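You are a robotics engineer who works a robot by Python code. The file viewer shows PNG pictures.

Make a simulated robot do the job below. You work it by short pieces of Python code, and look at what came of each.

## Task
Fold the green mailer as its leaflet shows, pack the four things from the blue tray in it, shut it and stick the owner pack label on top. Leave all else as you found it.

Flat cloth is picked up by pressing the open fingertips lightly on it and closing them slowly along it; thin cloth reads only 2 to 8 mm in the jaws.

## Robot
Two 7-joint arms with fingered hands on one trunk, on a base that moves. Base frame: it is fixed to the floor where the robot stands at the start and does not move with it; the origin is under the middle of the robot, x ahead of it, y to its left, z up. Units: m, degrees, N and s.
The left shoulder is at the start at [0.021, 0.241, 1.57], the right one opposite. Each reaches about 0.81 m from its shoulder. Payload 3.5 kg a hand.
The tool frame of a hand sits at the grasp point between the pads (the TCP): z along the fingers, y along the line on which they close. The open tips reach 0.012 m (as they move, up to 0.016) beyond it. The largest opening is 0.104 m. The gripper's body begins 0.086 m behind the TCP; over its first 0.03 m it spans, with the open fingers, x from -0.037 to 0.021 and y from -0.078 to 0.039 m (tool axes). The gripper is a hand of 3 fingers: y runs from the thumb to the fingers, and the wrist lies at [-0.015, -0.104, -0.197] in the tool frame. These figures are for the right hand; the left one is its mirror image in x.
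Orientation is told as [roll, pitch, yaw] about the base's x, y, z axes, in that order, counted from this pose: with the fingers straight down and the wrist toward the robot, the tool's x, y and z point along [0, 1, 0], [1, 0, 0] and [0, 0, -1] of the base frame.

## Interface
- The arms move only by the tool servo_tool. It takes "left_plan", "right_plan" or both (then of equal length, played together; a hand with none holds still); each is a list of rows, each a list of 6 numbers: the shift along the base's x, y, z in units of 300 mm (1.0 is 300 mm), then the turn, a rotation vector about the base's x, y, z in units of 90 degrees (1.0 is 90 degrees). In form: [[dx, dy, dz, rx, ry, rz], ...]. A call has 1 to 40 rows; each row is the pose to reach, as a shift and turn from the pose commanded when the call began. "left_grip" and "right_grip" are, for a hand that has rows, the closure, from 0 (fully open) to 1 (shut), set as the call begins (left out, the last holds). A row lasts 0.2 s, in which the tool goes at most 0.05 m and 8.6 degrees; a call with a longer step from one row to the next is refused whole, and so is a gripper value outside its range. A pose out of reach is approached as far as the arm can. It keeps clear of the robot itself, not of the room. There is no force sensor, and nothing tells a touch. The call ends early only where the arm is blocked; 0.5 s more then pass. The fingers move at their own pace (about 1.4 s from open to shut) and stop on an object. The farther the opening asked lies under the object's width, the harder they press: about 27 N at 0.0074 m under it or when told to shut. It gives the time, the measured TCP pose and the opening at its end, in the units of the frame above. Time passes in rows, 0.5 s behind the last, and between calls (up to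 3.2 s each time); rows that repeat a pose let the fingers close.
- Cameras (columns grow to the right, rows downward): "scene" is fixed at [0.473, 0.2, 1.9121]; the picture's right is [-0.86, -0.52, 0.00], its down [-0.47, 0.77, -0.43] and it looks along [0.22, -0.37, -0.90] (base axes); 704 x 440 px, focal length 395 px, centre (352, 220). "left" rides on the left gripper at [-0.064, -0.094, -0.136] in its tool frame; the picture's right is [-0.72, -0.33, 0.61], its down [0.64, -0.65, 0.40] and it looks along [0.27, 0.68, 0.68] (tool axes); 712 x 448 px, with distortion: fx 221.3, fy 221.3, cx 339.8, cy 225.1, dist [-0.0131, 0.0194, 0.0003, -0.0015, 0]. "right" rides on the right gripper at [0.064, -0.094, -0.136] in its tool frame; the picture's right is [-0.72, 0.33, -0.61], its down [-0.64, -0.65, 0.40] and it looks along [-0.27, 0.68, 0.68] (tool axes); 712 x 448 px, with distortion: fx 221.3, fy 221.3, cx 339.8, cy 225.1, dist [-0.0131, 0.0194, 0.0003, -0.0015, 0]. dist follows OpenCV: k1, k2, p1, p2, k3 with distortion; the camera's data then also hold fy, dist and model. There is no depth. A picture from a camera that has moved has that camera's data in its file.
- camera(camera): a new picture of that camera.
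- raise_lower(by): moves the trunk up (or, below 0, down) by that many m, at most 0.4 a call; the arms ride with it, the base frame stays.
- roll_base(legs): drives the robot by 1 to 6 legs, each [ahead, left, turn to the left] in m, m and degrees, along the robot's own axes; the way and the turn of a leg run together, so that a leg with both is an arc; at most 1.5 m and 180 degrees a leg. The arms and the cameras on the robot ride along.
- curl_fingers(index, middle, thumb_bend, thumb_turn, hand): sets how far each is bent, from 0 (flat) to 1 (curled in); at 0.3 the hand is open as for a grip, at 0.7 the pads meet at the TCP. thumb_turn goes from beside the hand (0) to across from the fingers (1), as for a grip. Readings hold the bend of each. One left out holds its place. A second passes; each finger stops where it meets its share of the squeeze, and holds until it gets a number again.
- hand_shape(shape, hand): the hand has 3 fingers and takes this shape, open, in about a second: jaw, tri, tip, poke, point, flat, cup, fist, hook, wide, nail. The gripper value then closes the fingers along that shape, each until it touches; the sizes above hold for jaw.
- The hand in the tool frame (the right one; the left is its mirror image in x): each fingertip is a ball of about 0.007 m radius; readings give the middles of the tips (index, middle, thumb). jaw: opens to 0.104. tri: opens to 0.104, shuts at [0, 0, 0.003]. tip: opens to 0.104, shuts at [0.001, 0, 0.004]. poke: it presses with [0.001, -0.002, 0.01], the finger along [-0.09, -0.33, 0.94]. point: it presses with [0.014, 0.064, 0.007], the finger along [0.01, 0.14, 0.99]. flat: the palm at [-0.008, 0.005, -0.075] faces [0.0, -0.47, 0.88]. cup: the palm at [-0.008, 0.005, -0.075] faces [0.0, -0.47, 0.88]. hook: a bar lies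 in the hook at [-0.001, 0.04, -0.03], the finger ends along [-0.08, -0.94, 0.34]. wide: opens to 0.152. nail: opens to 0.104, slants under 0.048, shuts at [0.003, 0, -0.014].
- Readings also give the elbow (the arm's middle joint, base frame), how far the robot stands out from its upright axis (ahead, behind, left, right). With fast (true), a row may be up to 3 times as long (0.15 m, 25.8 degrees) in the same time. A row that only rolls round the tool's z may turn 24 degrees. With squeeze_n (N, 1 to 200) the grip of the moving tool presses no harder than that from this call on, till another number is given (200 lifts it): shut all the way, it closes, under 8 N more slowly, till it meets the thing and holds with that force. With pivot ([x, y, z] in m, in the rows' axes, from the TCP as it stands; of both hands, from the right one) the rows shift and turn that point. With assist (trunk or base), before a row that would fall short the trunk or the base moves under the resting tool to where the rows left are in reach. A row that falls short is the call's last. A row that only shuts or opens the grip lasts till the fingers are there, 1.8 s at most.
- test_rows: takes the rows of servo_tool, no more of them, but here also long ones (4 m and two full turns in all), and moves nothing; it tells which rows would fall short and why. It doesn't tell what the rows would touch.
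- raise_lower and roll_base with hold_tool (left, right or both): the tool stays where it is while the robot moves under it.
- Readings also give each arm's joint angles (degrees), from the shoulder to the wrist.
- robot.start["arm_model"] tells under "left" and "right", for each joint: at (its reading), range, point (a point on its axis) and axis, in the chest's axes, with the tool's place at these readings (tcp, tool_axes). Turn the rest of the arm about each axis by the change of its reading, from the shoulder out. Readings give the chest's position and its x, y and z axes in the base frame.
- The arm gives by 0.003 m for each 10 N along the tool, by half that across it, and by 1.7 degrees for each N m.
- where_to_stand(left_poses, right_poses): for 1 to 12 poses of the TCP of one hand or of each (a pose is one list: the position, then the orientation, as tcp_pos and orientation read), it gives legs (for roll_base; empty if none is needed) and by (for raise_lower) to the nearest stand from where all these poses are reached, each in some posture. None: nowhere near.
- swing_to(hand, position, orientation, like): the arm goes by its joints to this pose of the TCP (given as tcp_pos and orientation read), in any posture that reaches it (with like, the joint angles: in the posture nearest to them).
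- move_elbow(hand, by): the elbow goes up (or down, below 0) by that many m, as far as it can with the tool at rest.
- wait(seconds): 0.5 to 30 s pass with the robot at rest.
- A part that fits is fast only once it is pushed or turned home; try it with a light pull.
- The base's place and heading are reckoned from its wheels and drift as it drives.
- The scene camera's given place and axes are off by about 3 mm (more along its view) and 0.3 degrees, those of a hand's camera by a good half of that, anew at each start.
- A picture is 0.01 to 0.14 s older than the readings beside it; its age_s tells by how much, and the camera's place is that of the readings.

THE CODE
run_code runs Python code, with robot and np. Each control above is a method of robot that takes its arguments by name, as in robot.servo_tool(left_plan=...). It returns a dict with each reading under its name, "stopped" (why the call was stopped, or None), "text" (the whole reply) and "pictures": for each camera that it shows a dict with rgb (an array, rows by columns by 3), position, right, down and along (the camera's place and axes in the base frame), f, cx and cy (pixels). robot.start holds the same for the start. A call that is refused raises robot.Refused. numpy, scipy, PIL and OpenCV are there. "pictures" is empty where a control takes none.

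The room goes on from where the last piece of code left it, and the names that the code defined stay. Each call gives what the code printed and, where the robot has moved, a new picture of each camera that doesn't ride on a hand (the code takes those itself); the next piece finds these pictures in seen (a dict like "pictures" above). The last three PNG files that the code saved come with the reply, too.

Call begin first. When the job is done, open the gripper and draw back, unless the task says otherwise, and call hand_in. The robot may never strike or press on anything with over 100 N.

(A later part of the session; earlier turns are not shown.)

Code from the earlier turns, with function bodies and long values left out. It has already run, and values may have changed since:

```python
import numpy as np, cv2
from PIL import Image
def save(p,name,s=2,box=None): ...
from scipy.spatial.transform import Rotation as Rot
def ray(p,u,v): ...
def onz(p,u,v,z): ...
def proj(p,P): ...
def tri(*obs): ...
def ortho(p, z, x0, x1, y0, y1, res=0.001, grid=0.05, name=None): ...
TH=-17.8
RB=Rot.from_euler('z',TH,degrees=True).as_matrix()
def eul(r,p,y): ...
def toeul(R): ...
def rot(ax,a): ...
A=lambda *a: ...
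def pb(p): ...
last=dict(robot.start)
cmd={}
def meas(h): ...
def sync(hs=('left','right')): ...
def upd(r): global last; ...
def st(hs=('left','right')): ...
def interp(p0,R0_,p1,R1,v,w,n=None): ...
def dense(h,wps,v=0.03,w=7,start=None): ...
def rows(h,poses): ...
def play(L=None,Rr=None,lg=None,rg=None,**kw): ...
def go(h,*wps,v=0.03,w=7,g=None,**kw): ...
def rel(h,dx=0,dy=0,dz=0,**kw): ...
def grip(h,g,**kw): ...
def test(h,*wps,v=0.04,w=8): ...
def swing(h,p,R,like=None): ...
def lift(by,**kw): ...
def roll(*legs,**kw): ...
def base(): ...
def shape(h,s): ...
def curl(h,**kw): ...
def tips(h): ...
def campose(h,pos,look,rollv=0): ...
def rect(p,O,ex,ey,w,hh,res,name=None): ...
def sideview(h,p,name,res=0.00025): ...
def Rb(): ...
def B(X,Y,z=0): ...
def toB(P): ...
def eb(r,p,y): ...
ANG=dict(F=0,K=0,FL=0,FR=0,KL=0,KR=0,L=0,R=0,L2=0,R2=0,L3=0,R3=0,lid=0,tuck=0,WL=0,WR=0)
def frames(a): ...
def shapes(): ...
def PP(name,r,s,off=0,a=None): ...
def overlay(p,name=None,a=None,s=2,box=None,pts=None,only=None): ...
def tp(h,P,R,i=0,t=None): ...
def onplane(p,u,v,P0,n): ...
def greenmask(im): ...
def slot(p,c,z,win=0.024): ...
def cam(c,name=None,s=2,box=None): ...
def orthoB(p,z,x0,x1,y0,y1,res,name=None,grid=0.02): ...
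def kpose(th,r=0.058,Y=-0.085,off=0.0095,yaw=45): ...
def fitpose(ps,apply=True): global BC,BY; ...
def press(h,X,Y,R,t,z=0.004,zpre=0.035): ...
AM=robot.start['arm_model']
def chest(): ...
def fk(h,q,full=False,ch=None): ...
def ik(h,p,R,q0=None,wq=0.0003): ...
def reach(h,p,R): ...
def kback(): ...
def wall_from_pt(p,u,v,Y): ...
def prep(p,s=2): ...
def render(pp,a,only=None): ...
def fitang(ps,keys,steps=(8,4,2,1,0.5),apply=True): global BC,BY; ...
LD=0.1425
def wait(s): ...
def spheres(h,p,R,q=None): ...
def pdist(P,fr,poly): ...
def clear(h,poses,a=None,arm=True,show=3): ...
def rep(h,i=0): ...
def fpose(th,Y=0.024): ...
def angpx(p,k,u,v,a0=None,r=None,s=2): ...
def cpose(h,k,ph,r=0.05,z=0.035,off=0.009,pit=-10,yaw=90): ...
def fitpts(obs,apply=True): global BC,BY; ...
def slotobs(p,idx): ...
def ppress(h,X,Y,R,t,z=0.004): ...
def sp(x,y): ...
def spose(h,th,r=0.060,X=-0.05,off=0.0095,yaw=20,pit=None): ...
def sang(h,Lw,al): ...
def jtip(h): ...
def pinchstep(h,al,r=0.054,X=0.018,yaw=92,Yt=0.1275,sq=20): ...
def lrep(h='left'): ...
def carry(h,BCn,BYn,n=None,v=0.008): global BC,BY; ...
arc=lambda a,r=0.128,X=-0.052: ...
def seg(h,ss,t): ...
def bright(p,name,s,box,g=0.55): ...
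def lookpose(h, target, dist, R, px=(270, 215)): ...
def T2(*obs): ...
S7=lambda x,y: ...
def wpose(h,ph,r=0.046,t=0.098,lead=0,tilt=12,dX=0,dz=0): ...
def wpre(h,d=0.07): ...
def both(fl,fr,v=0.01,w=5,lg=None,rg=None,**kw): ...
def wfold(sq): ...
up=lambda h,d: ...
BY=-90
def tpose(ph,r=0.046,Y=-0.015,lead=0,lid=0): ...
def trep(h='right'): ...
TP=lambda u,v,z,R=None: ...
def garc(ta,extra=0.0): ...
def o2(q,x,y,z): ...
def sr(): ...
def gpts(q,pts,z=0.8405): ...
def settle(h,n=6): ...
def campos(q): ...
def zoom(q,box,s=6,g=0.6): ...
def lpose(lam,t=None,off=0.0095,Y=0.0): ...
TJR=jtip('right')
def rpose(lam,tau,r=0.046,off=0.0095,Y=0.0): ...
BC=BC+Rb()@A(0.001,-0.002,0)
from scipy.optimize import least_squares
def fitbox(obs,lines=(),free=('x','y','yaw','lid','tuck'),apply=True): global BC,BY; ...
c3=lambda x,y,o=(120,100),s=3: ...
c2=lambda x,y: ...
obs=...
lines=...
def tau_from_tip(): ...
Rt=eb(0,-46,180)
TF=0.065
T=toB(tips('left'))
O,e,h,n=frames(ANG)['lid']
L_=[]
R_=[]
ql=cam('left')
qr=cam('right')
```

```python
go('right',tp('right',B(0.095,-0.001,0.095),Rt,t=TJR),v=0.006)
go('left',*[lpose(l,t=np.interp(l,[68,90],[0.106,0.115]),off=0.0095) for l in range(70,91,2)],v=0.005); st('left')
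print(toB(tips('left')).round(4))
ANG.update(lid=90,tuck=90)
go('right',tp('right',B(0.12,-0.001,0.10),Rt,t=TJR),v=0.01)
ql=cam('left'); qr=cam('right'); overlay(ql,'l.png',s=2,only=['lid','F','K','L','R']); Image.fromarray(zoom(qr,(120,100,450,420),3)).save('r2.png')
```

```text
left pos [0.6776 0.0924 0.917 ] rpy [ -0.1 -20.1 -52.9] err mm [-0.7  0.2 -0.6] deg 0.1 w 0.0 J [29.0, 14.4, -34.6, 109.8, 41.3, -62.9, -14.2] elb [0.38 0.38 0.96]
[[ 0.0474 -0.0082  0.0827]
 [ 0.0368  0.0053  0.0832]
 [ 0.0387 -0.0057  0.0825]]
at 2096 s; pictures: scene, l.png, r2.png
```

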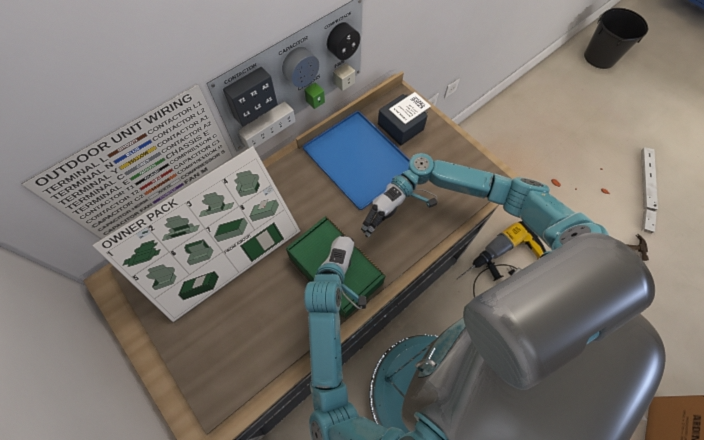

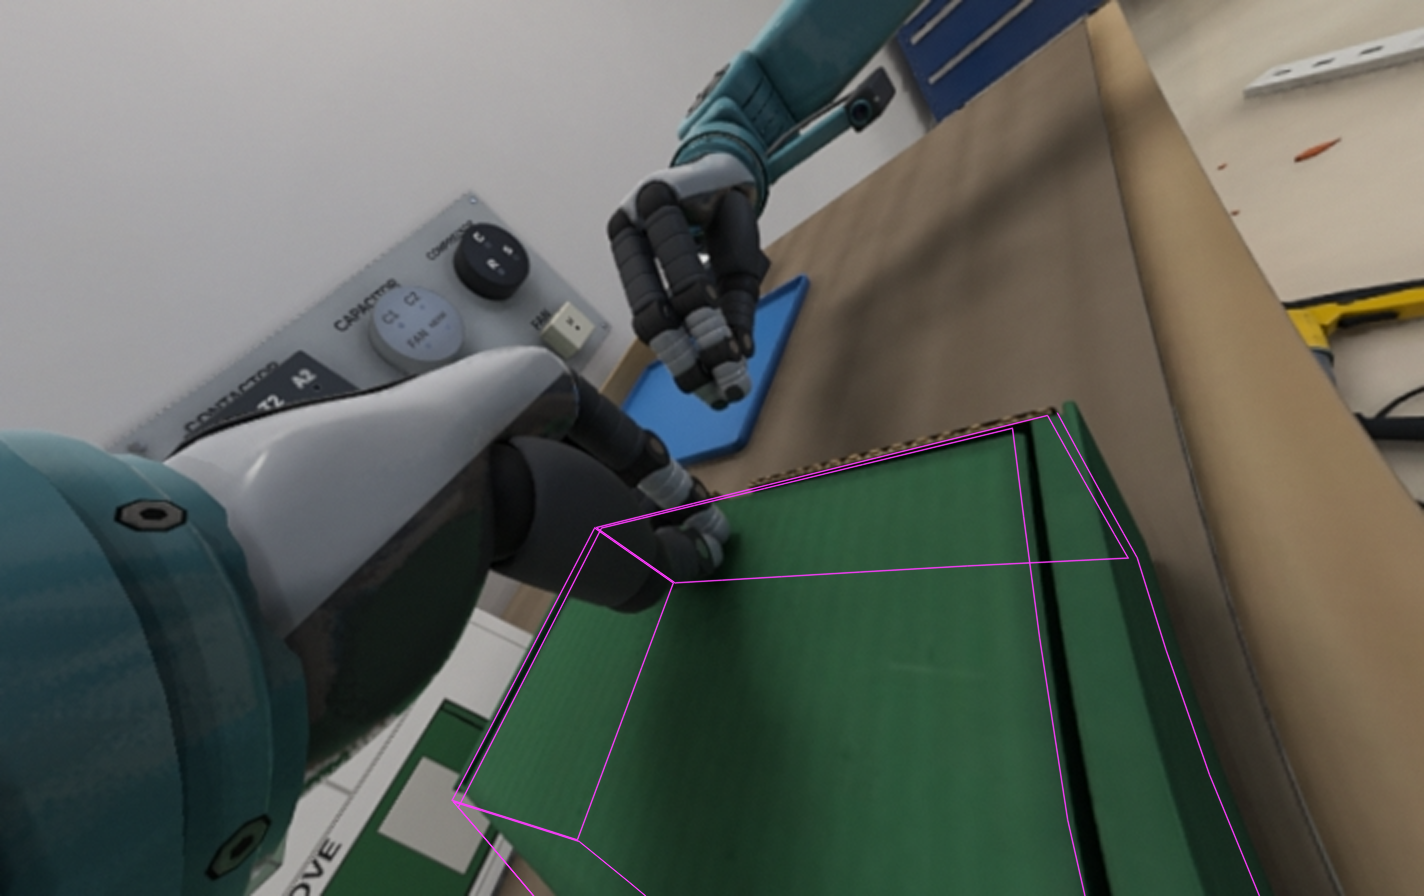

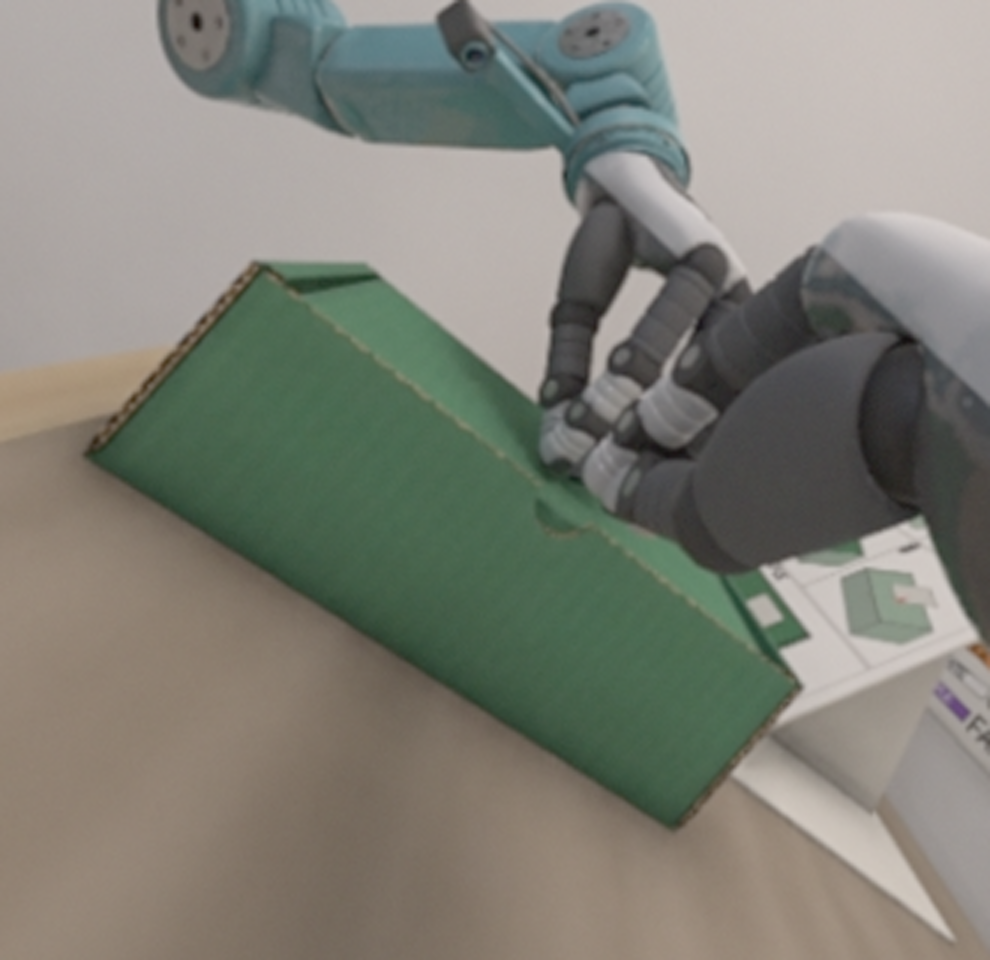

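```python
wait(90)
go('left',cmd['left'][0]+A(0,0,0.03),v=0.005)
qr=cam('right'); a1=zoom(qr,(120,150,420,400),2)
wait(20); qr=cam('right'); ql=cam('left','l.png',2); Image.fromarray(np.hstack([a1,zoom(qr,(120,150,420,400),2)])).save('m.png')
print([(j['range']) for j in robot.start['arm_model']['right']['joints']] if 'joints' in robot.start['arm_model']['right'] else robot.start['arm_model']['right'])
```

```text
{'at': [-22.46, 48.38, 3.55, 108.1, 36.63, -46.3, 15.43], 'range': [[-66.0, 170.0], [-23.0, 147.0], [-147.0, 147.0], [2.0, 144.0], [-164.0, 164.0], [-115.0, 115.0], [-172.0, 172.0]], 'point': [[0.02, -0.1735, 0.0], [0.02, -0.2405, 0.0], [-0.003, -0.3082, -0.0555], [-0.0295, -0.4672, -0.1949], [0.0586, -0.4707, -0.2263], [0.2427, -0.4342, -0.2511], [0.2758, -0.4342, -0.295]], 'axis': [[0.0, -1.0, 0.0], [-0.9242, 0.0, 0.382], [-0.2537, -0.7476, -0.6138], [0.2278, -0.6629, 0.7132], [0.9724, 0.1932, -0.131], [0.2132, -0.9636, 0.1616], [0.6032, -0.0003, -0.7976]], 'slides': [False, False, False, False, False, False, False], 'tcp': [0.3474, -0.4192, -0.4482], 'tool_axes': [[-0.001, 1.0, -0.0011], [1.0, 0.001, 0.0017], [0.0017, -0.0011, -1.0]]}
at 2207 s; pictures: scene, l.png, m.png
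```

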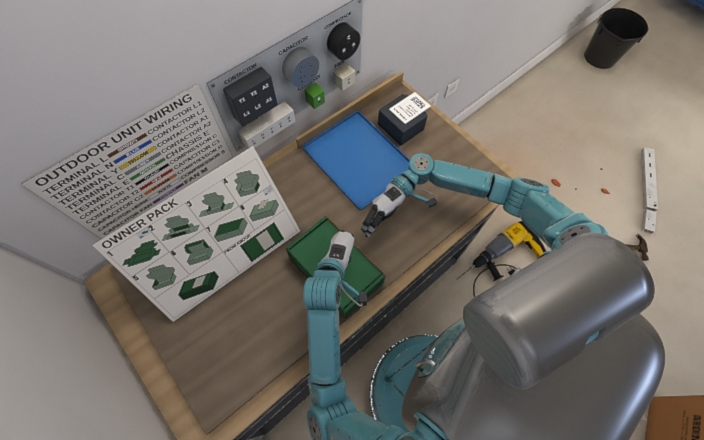

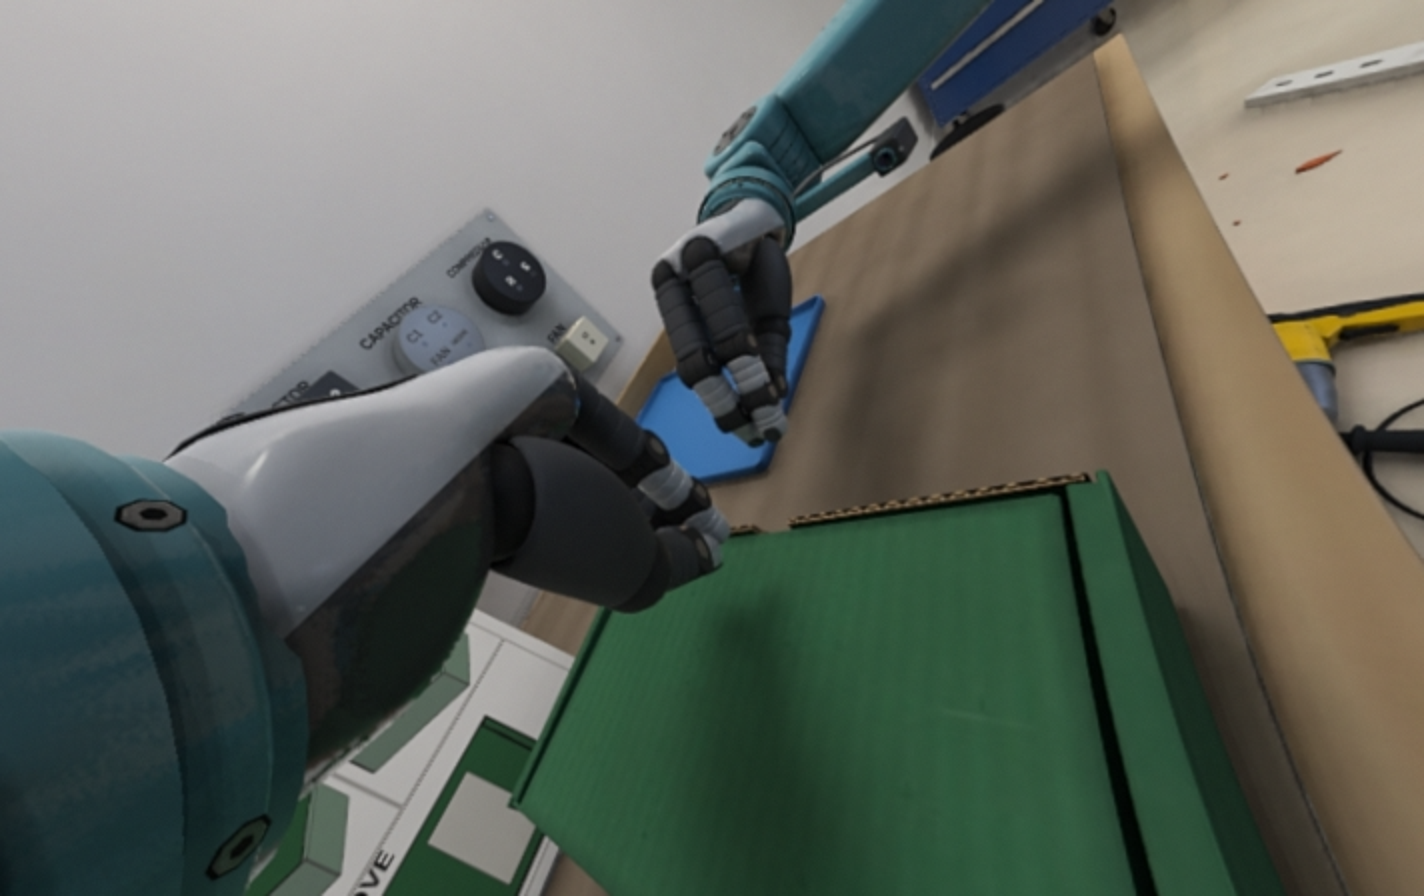

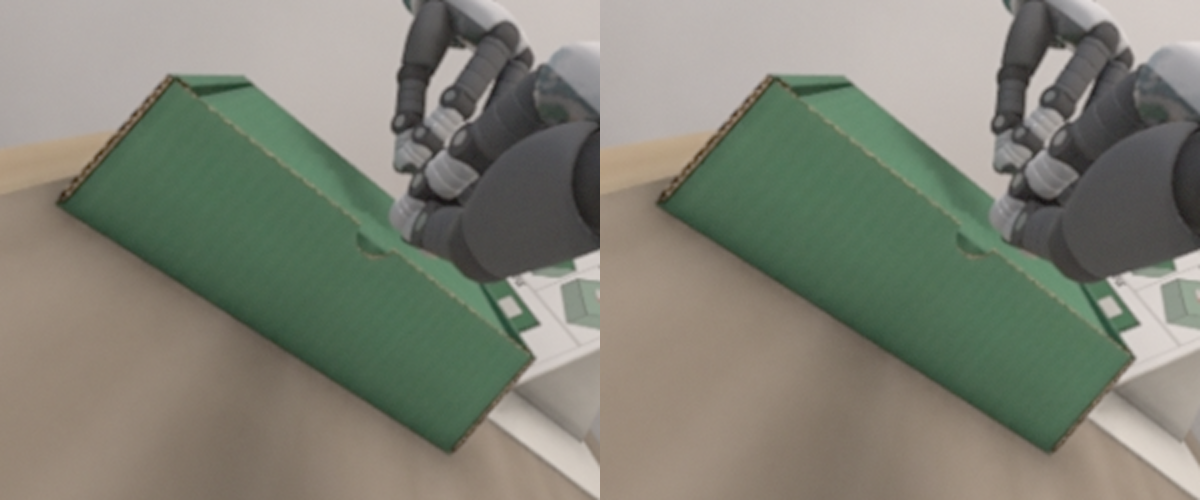

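```python
def leaf(p,v0,v1,s0,s1,res=0.0003,name='leaf.png'):
    n=A(-0.867,0,0.498); upv=A(0.498,0,0.867); O=A(0.848,0,0.833)
    S,V=np.meshgrid(np.arange(s1,s0,-res),np.arange(v1,v0,-res),indexing='ij')
    P=O+S[...,None]*upv+V[...,None]*A(0,1,0)
    uv=np.nan_to_num(proj(p,P),nan=-10).astype(np.float32)
    im=cv2.remap(p['rgb'],uv[...,0],uv[...,1],cv2.INTER_CUBIC); Image.fromarray(im).save(name); return im
Rl=eul(0,-25,15)
pl=lookpose('left',A(0.89,0.24,0.905),0.20,Rl,px=(470,200)); print(pl[0],reach('left',*pl)); clear('left',[pl])
print(test('left',(A(0.66,0.20,1.0),eul(0,-25,-20)),pl))
```

```text
cam [0.726 0.236 1.019] dir [ 0.82  0.02 -0.57]
[0.84711537 0.33505547 0.93569796] 0.446
left reach 0.446 [(('knuck', 'leaflet'), 0.091, 0), (('cam', 'lid'), 0.1, 0), (('cam', 'K'), 0.1, 0)] [ 35.   7. -15.  92. -13. -61.  28.]
every row is in reach
left fingertips at the last pose, as now bent (base frame): [[0.912, 0.053, 0.933], [0.913, 0.071, 0.934], [0.906, 0.061, 0.932]]
at 2207 s; pictures: scene
```

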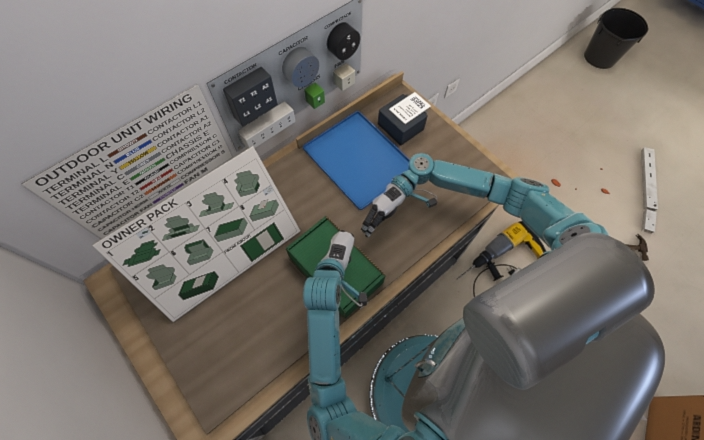

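```python
go('left',(A(0.66,0.20,1.0),eul(0,-25,-20)),(A(0.825,0.335,0.955),Rl),v=0.025); st('left')
ql=cam('left','l.png',2); im=leaf(ql,0.12,0.40,-0.01,0.22,res=0.00025)
```

```text
left pos [0.8227 0.3335 0.9543] rpy [ -0.3 -24.9  15. ] err mm [-2.3 -1.5 -0.7] deg 0.3 w 0.0 J [33.6, 12.1, -19.5, 100.0, -10.3, -67.6, 32.1] elb [0.41 0.38 0.97]
at 2211 s; pictures: scene, l.png, leaf.png
```

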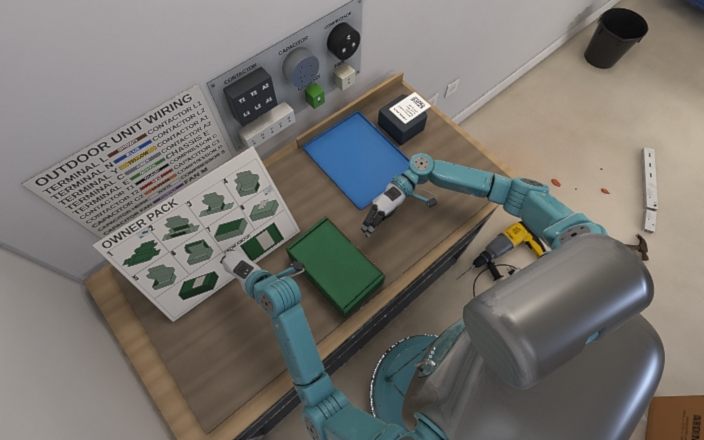

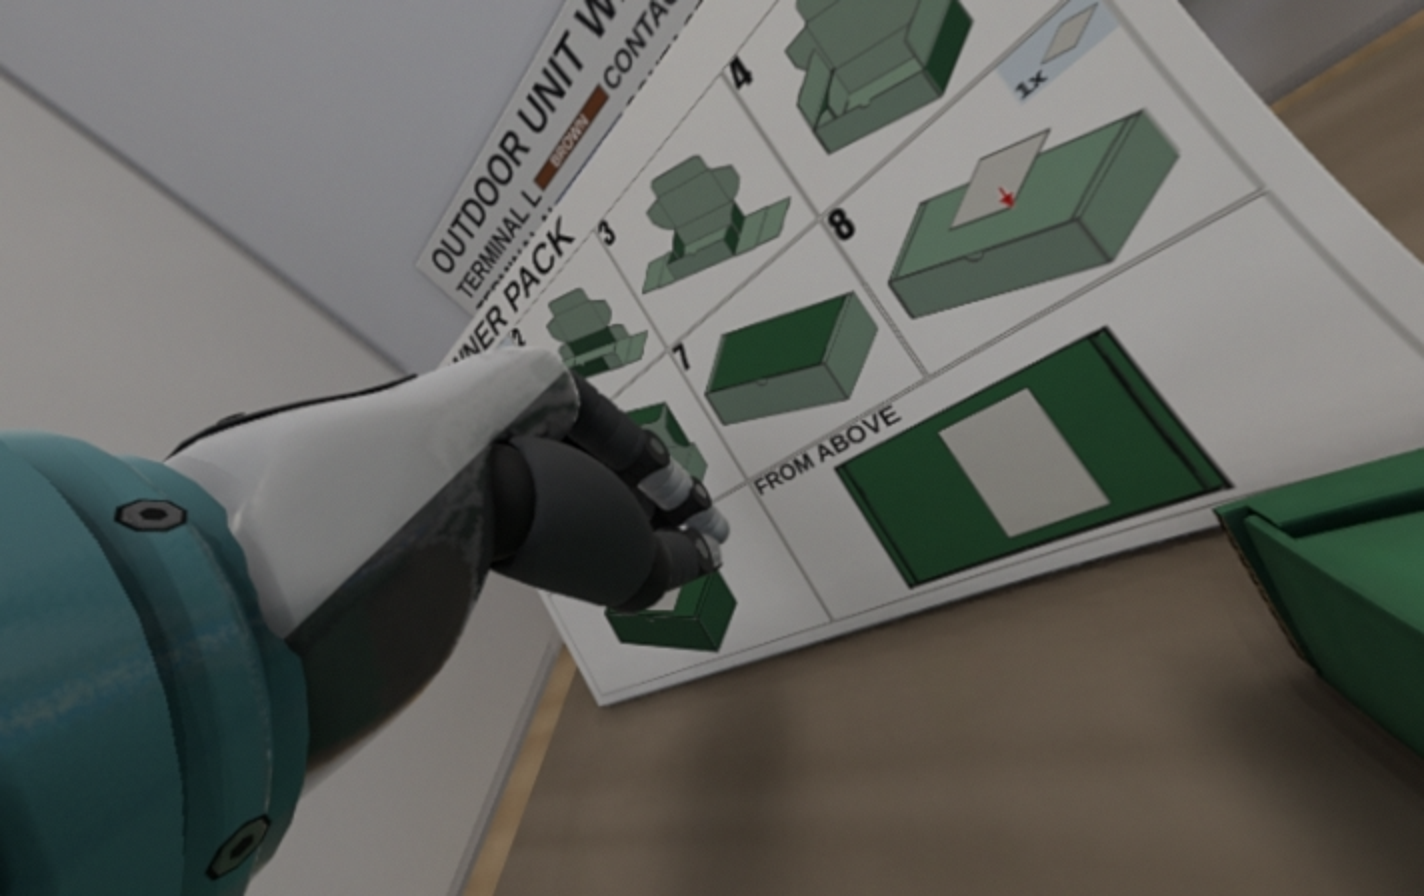

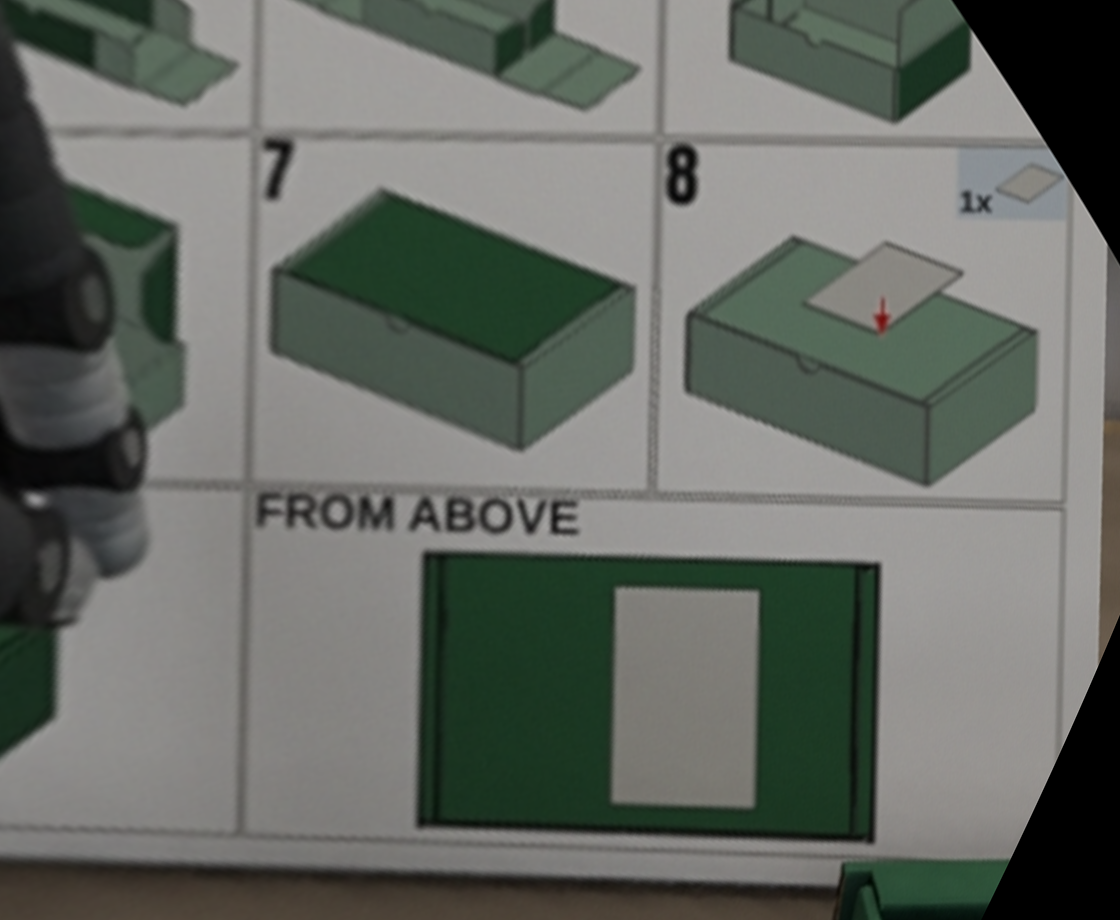

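```python
go('left',(A(0.68,0.33,1.0),eul(0,-30,-30)),v=0.025); st('left')
def Rflip(psi,tilt=0,axis=A(1,0,0)):
    z=A(np.cos(np.radians(psi)),np.sin(np.radians(psi)),0); y=A(0,0,-1); R=np.column_stack([np.cross(y,z),y,z])
    return Rot.from_rotvec(-np.radians(tilt)*np.array(axis)).as_matrix()@R   # tilt>0: left end (+v) goes down
def chest_at(u,v,hd,dz=0,fwd=0):
    c,C=chest(); x,y,h0=last['robot x, y, heading']; b=RB.T@A(x,y,0); M=rot('z',hd-(h0-TH))
    return A(u,v,0)+M@(c-b)+A(0,0,dz)+rot('z',hd)@A(fwd,0,0), M@C
def ikc(h,p,R,q0,ch,wq=0.0005):
    rg=np.array(AM[h]['range'],float); rg[3,0]=15
    def f(q):
        P,Rt=fk(h,q,ch=ch); return np.r_[(P-p)*10,Rot.from_matrix(Rt@R.T).as_rotvec()*2,(q-q0)*wq]
    s=least_squares(f,np.clip(q0,rg[:,0]+1,rg[:,1]-1),bounds=(rg[:,0],rg[:,1])); return s.x,np.abs(s.fun[:6]).max()
rng=np.random.default_rng(0)
ch=chest_at(0.25,-0.11,28)
for psi in (55,68):
    P1=A(0.905,-0.436,0.909); R1=Rflip(psi); P2=B(0.044,0.0,0.102); R2=Rflip(psi,16)
    sols=[]
    for j5 in (-120,-40,40,120):
      for j6 in (-50,50):
        for j7 in (-140,-50,50,140):
            q,e=ikc('right',P1,R1,A(40,60,-35,60,j5,j6,j7),ch)
            if e<0.01 and not any(np.abs(q-s_).max()<35 for s_ in sols): sols.append(q)
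    print('psi',psi)
    for q in sols:
        qq=q.copy(); ok=True
        for s_ in np.linspace(0,1,8)[1:]:
            qq,e=ikc('right',P1+(P2-P1)*s_+A(0,0,0.05*np.sin(np.pi*s_)),Rflip(psi,16*s_),qq,ch); ok&=e<0.01
        print(q.round(0),fk('right',q,True,ch)[2][3].round(2),'->',qq.round(0),ok)
```

```text
left pos [0.681  0.3294 0.998 ] rpy [  0.3 -30.1 -30.3] err mm [ 1.  -0.6 -2. ] deg 0.3 w 0.0 J [13.1, 52.1, -9.4, 125.9, 56.6, -43.1, 0.7] elb [0.28 0.55 1.03]
psi 55
[ -7.  50.  35.  69. -81.  70. -76.] [ 0.51 -0.52  1.04] -> [  55.   26.  -79.  121. -164.   86.   54.] True
[  17.   90.  -59.   69.   11.   44. -118.] [ 0.57 -0.55  1.2 ] -> [  45.   23.  -68.  121.   11.  -89. -136.] True
[ 18.  32.  60.  69.  59. -98.  99.] [ 0.56 -0.42  0.98] -> [  2. -23. -23. 121. -21. -83. 157.] True
[-17.  59.  26.  69. 117. -59. 100.] [ 0.51 -0.54  1.08] -> [  9. -10. -30. 121. -14. -87. 172.] True
[-33.  80.   8.  68. 164. -44.  78.] [ 0.55 -0.56  1.16] -> [  9. -10. -30. 121. -14. -87. 172.] True
psi 68
[  81.   79. -132.   48. -164.  -65.   56.] [ 0.61 -0.52  1.18] -> [ -66.  147.   46.  126. -148.   35.   80.] False
[  5.  60.  16.  48. -68.  79. -94.] [ 0.56 -0.52  1.08] -> [  26.   15.  -41.  122. -164.   87.    8.] True
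[  20.   79.  -45.   49.  -15.   65. -111.] [ 0.59 -0.54  1.15] -> [ -66.  147.   46.  126.   32.  -35. -100.] False
[  28.   40.   57.   49.   54. -105.   83.] [ 0.6  -0.44  1.03] -> [  6. -23. -14. 122.  -7. -91. 142.] True
[ 10.  54.  27.  48.  97. -86.  88.] [ 0.56 -0.5   1.06] -> [ 17.   3. -30. 122.   8. -91. 172.] True
[ 19.  79. -45.  48. 164. -65.  69.] [ 0.59 -0.54  1.15] -> [ 17.   3. -30. 122.   8. -91. 172.] False
[  3.  70.  -5.  48. 136. -70.  80.] [ 0.57 -0.53  1.11] -> [ 17.   3. -30. 122.   8. -91. 172.] True
at 2212 s; pictures: scene
```

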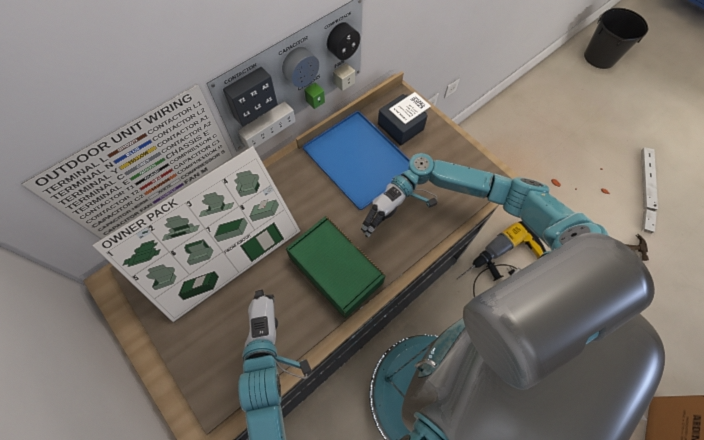

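```python
p=cam('scene','s.png',3,(380,150,660,400))
for xy in [(457,278),(472,292),(478,272),(490,265),(500,290)]: print(xy,onz(p,*xy,0.02).round(3))
for stn,dz in (((0.25,-0.10,28),0),((0.25,-0.10,28),-0.06)):
    ch=chest_at(*stn,dz=dz,fwd=-dz*0.3)
    for psi in (55,62):
        q,e=ikc('right',A(0.905,-0.436,0.909),Rflip(psi),A(5,62,5,55,120,-72,85),ch); print(stn,dz,psi,q.round(0),round(e,4),fk('right',q,True,ch)[2][3].round(2))
for stn in ((0.21,0.07,5),(0.21,0.12,10),(0.2,0.0,15)):
  for dz in (0,0.08):
    ch=chest_at(*stn,dz=dz)
    q,e=ikc('right',B(0.044,0.0,0.102),Rflip(62,16),A(15,25,-10,100,60,-80,130),ch); print(stn,dz,q.round(0),round(e,4),fk('right',q,True,ch)[2][3].round(2))
```

```text
(457, 278) [ 0.478 -0.444  0.02 ]
(472, 292) [ 0.382 -0.446  0.02 ]
(478, 272) [ 0.43  -0.546  0.02 ]
(490, 265) [ 0.415 -0.619  0.02 ]
(500, 290) [ 0.299 -0.557  0.02 ]
(0.25, -0.1, 28) 0 55 [-17.  60.  25.  66. 119. -60.  98.] 0.0007 [ 0.51 -0.54  1.08]
(0.25, -0.1, 28) 0 62 [ -7.  63.  16.  56. 123. -68.  89.] 0.0003 [ 0.54 -0.53  1.09]
(0.25, -0.1, 28) -0.06 55 [-23.  57.  43.  77. 109. -68. 109.] 0.0008 [ 0.51 -0.53  1.02]
(0.25, -0.1, 28) -0.06 62 [-19.  62.  38.  68. 115. -74. 100.] 0.0007 [ 0.53 -0.53  1.04]
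(0.21, 0.07, 5) 0 [ 19.   7. -26. 120.  25. -89. 156.] 0.0005 [ 0.38 -0.18  0.93]
(0.21, 0.07, 5) 0.08 [ 12.   7. -25. 110.  23. -75. 148.] 0.0005 [ 0.35 -0.18  1.  ]
(0.21, 0.12, 10) 0 [ 12.  17. -14. 128.  33. -89. 155.] 0.0005 [ 0.38 -0.18  0.93]
(0.21, 0.12, 10) 0.08 [  5.  15. -15. 117.  30. -74. 146.] 0.0005 [ 0.34 -0.17  1.01]
(0.2, 0.0, 15) 0 [ 18.   4. -25. 120.  17. -89. 162.] 0.0007 [ 0.41 -0.21  0.93]
(0.2, 0.0, 15) 0.08 [ 11.   3. -23. 110.  14. -74. 155.] 0.0006 [ 0.37 -0.21  1.  ]
at 2212 s; pictures: s.png
```

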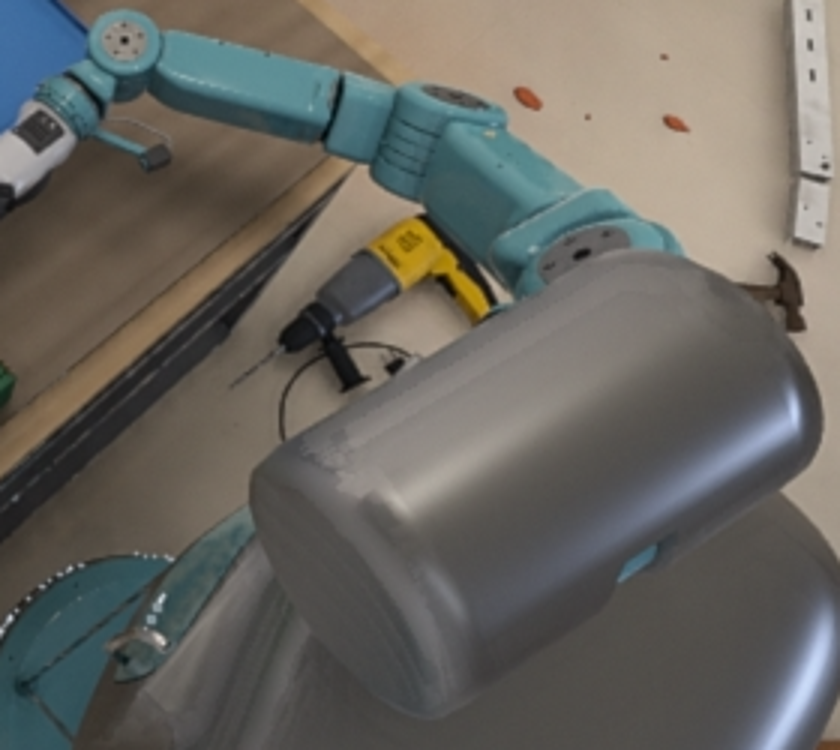

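```python
go('right',B(0.16,0,0.15),(A(0.70,-0.16,1.05),eul(0,-25,45)),v=0.03,g=0.55); st('right')
q0=np.array(last['right_joint angles'])
qt,e=ikc('right',A(0.71,-0.22,1.02),Rflip(32),A(5,45,0,100,80,-70,110),chest()); print(qt.round(0),e)
ps=[fk('right',q0+(qt-q0)*s_) for s_ in np.linspace(0,1,31)[1:]]
print(np.array([p_[0] for p_ in ps[::5]]).round(3)); print(min(min(c[2]-r for n,c,r in spheres('right',*p_)) for p_ in ps))
print(test('right',*ps,v=0.05,w=8.5))
```

```text
right pos [ 0.6996 -0.16    1.0482] rpy [  0.2 -25.2  45. ] err mm [-0.4  0.  -1.8] deg 0.3 w 0.045 J [43.5, 85.9, -43.2, 124.2, 91.2, -24.8, -8.2] elb [ 0.36 -0.46  1.2 ]
[ -0.  32.  23. 130.  60. -77. 163.] 0.0007535894480476088
[[ 0.696 -0.148  1.049]
 [ 0.684 -0.103  1.057]
 [ 0.681 -0.079  1.071]
 [ 0.691 -0.078  1.082]
 [ 0.707 -0.106  1.081]
 [ 0.718 -0.161  1.057]]
0.9799656116933428
every row is in reach
right fingertips at the last pose, as now bent (base frame): [[0.614, -0.431, 0.989], [0.61, -0.415, 0.988], [0.612, -0.426, 1.051]]
at 2215 s; pictures: scene
```

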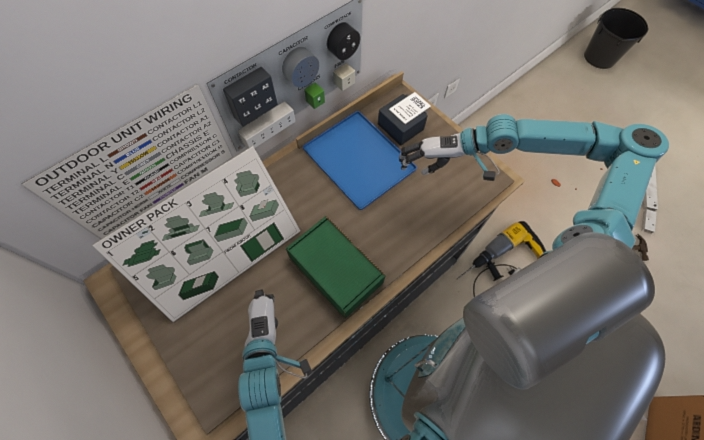

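```python
qt,e=ikc('right',A(0.75,-0.32,1.01),Rflip(36),A(0,50,10,90,100,-65,110),chest()); print(qt.round(0),e)
ps=[fk('right',q0+(qt-q0)*s_) for s_ in np.linspace(0,1,31)[1:]]; ps[-1]=(A(0.75,-0.32,1.01),Rflip(36))
print(min(min(c[2]-r for n,c,r in spheres('right',*p_)) for p_ in ps))
t_=test('right',*ps,v=0.05,w=8.5); print(t_)
if 'every row' in t_: go('right',*ps,v=0.04,w=8)
st(); q=cam('right','r.png',2)
```

```text
[ -4.  55.  23. 104.  87. -61. 144.] 0.0006252298927906599
0.97
right hand would fall short: row 30 (row 30: joint 7 at its end (1 is at the shoulder); short by 0.003 m and 40.0 degrees; another posture of the arm reaches the last pose; with assist the robot looks for a place from which the rows are in reach)
right fingertips at the last pose, as now bent (base frame): [[0.622, -0.538, 0.979], [0.617, -0.522, 0.978], [0.619, -0.533, 1.041]]
left pos [0.6814 0.3293 0.9976] rpy [  0.2 -30.  -30.3] err mm [ 1.4 -0.7 -2.4] deg 0.3 w 0.0 J [13.1, 52.0, -9.5, 125.8, 56.5, -43.1, 0.7] elb [0.28 0.55 1.03]
right pos [ 0.6996 -0.16    1.0482] rpy [  0.2 -25.2  45. ] err mm [-0.4  0.  -1.8] deg 0.3 w 0.045 J [43.5, 85.9, -43.2, 124.2, 91.2, -24.8, -8.2] elb [ 0.36 -0.46  1.2 ]
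at 2215 s; pictures: scene, r.png
```

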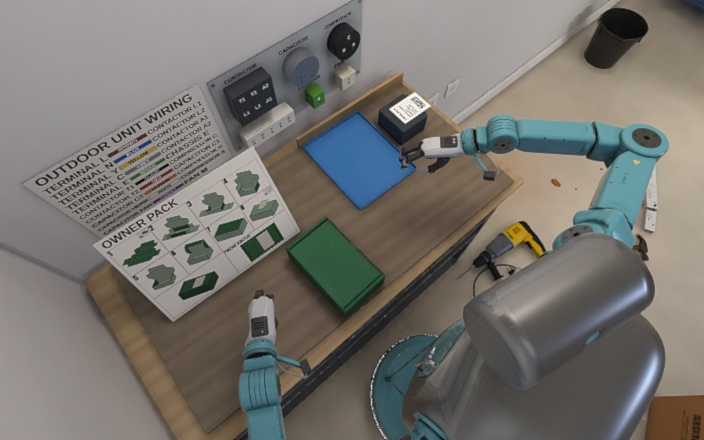

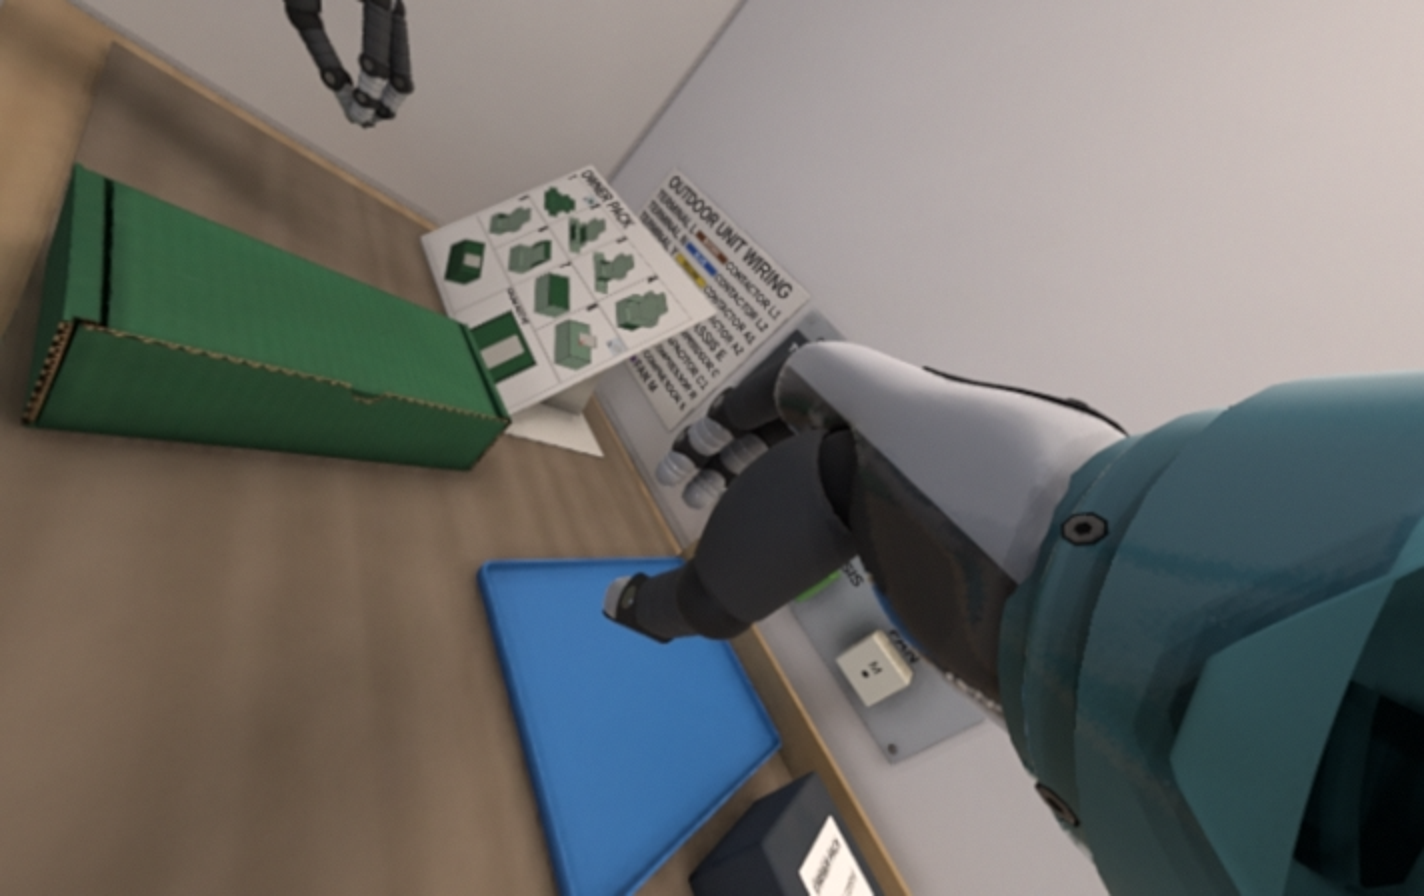

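```python
r=swing('right',A(0.75,-0.32,1.01),Rflip(36),like=[float(x) for x in qt]); st(); q=cam('right','r.png',2)
```

```text
code230:1: UserWarning: Gimbal lock detected. Setting third angle to zero since it is not possible to uniquely determine all angles.
  r=swing('right',A(0.75,-0.32,1.01),Rflip(36),like=[float(x) for x in qt]); st(); q=cam('right','r.png',2)
left pos [0.6812 0.3293 0.9976] rpy [  0.2 -30.1 -30.1] err mm [ 1.2 -0.7 -2.4] deg 0.2 w 0.0 J [13.1, 52.0, -9.6, 125.7, 56.5, -43.0, 0.7] elb [0.28 0.55 1.04]
right pos [ 0.7502 -0.3211  1.0097] rpy [-107.5   89.8  108.1] err mm [0. 0. 0.] deg 0.0 w 0.045 J [-3.9, 54.2, 22.6, 104.3, 86.2, -61.2, 144.4] elb [ 0.31 -0.42  1.05]
at 2218 s; pictures: scene, r.png
```

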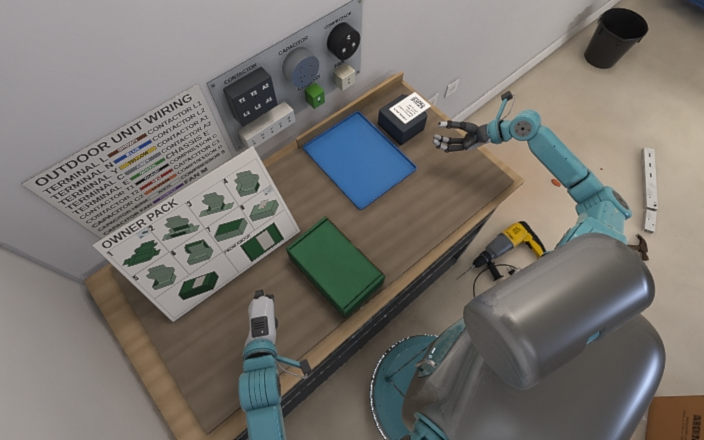

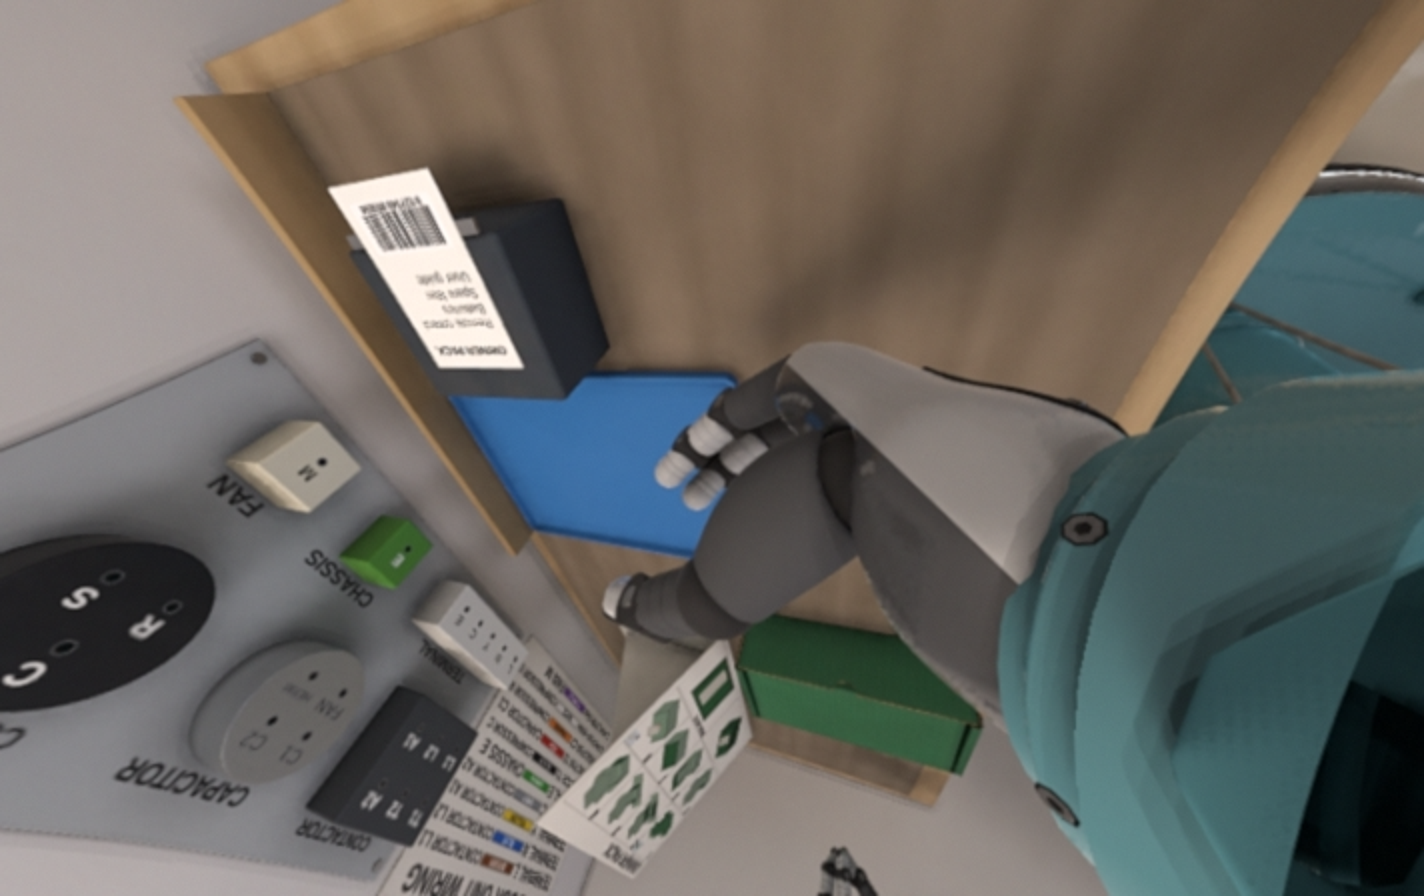

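```python
import warnings; warnings.filterwarnings('ignore')
roll([0,0,23],[-0.046,-0.167,0]); base(); st()
q=cam('right','r.png',2)
Rf=Rflip(60)
wp=[(A(0.86,-0.44,1.0),Rf),(A(0.865,-0.50,0.96),Rf),(A(0.875,-0.49,0.909),Rf),(A(0.908,-0.436,0.909),Rf)]
print([reach('right',*w_) for w_ in wp]); print(test('right',*wp))
```

```text
robot (bench) [ 0.251 -0.1  ] 28.0 chest [ 0.288 -0.081  1.225] [[0.978, 0.175, -0.1135], [-0.1761, 0.9844, 0.0004], [0.1118, 0.0196, 0.9935]] [-0.318, 0.436]
left pos [0.5801 0.3244 1.0001] rpy [  0.2 -30.2  -6.9] err mm [0. 0. 0.] deg 0.0 w 0.0 J [13.1, 52.0, -9.5, 125.8, 56.5, -43.1, 0.7] elb [0.13 0.37 1.04]
right pos [ 0.9008 -0.245   1.0103] rpy [-128.4   89.9  110.8] err mm [0. 0. 0.] deg 0.0 w 0.045 J [-3.8, 54.3, 22.6, 104.3, 86.2, -61.1, 144.3] elb [ 0.53 -0.51  1.05]
[0.474, 0.53, 0.547, 0.535]
every row is in reach
right fingertips at the last pose, as now bent (base frame): [[0.737, -0.693, 0.879], [0.726, -0.681, 0.878], [0.732, -0.69, 0.941]]
at 2221 s; pictures: scene, r.png
```

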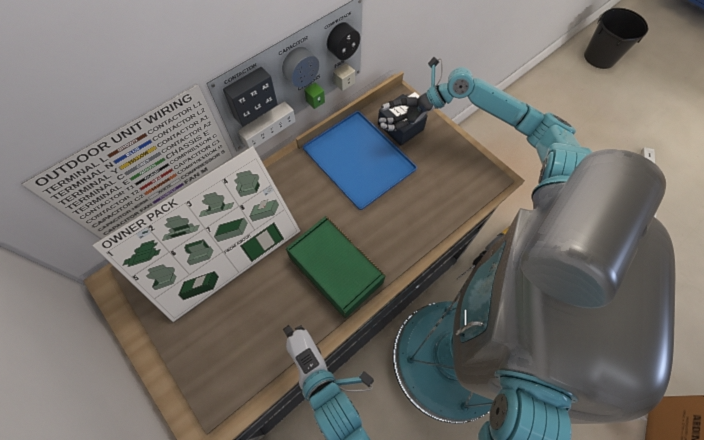

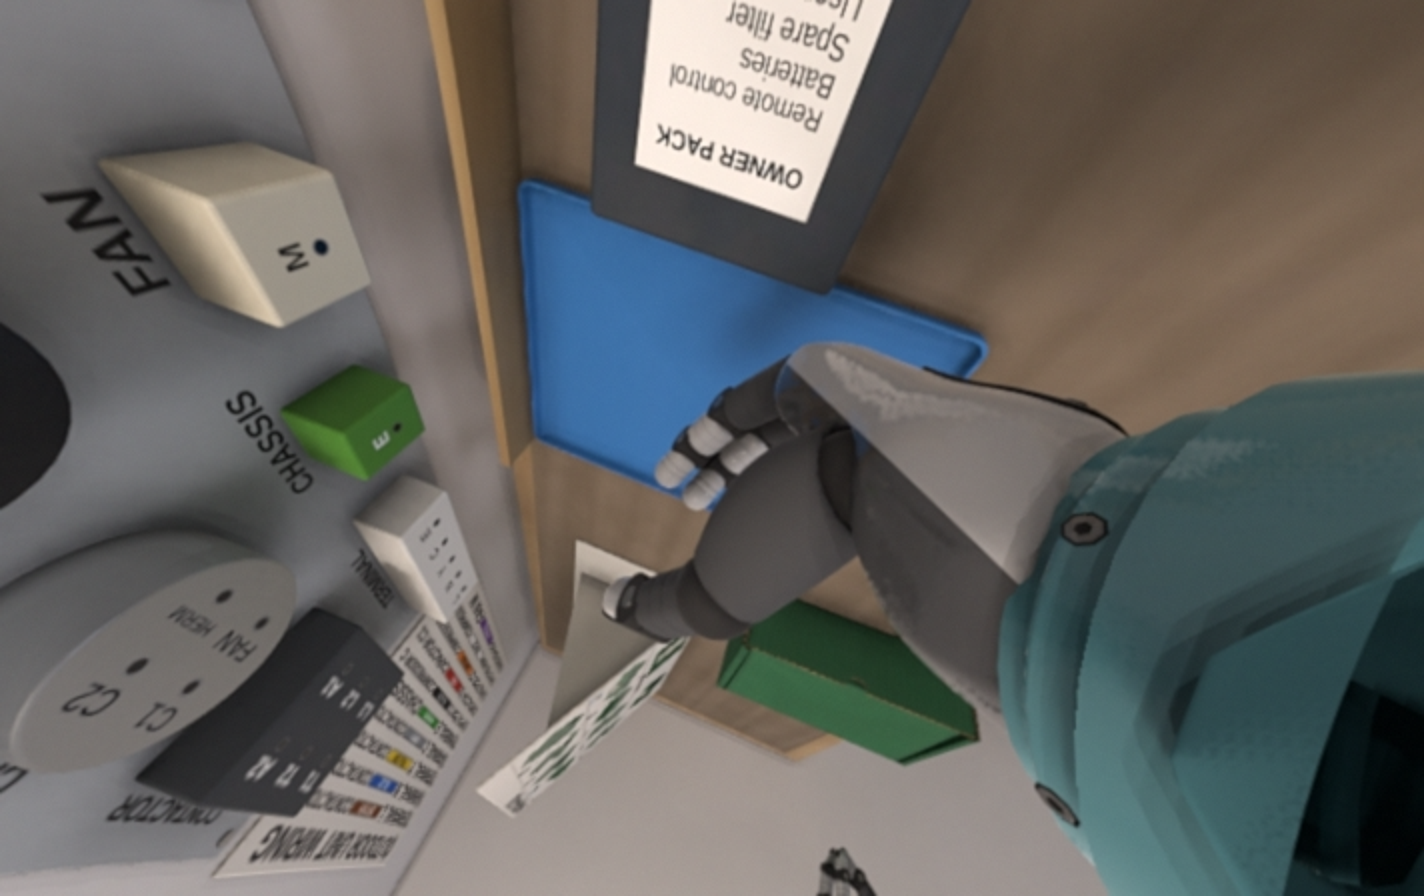

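```python
qs=[q]
go('right',(A(0.86,-0.37,1.0),Rf),v=0.025); qs.append(cam('right','a.png',2))
go('right',A(0.86,-0.47,0.99),A(0.865,-0.51,0.97),v=0.025); st('right')
go('right',A(0.87,-0.50,0.915),v=0.015); st('right'); qs.append(cam('right','c.png',2))
```

```text
right pos [ 0.8636 -0.5094  0.9722] rpy [-145.2   89.7   94.5] err mm [-1.4  0.6  2.2] deg 0.4 w 0.045 J [-15.2, 56.4, 51.3, 59.4, 103.7, -87.8, 96.1] elb [ 0.51 -0.53  1.08]
right pos [ 0.8679 -0.4991  0.9173] rpy [-147.1   89.8   92.6] err mm [-2.1  0.9  2.3] deg 0.4 w 0.045 J [-8.2, 54.0, 43.0, 52.1, 101.8, -84.6, 88.9] elb [ 0.52 -0.52  1.06]
at 2226 s; pictures: scene, a.png, c.png
```

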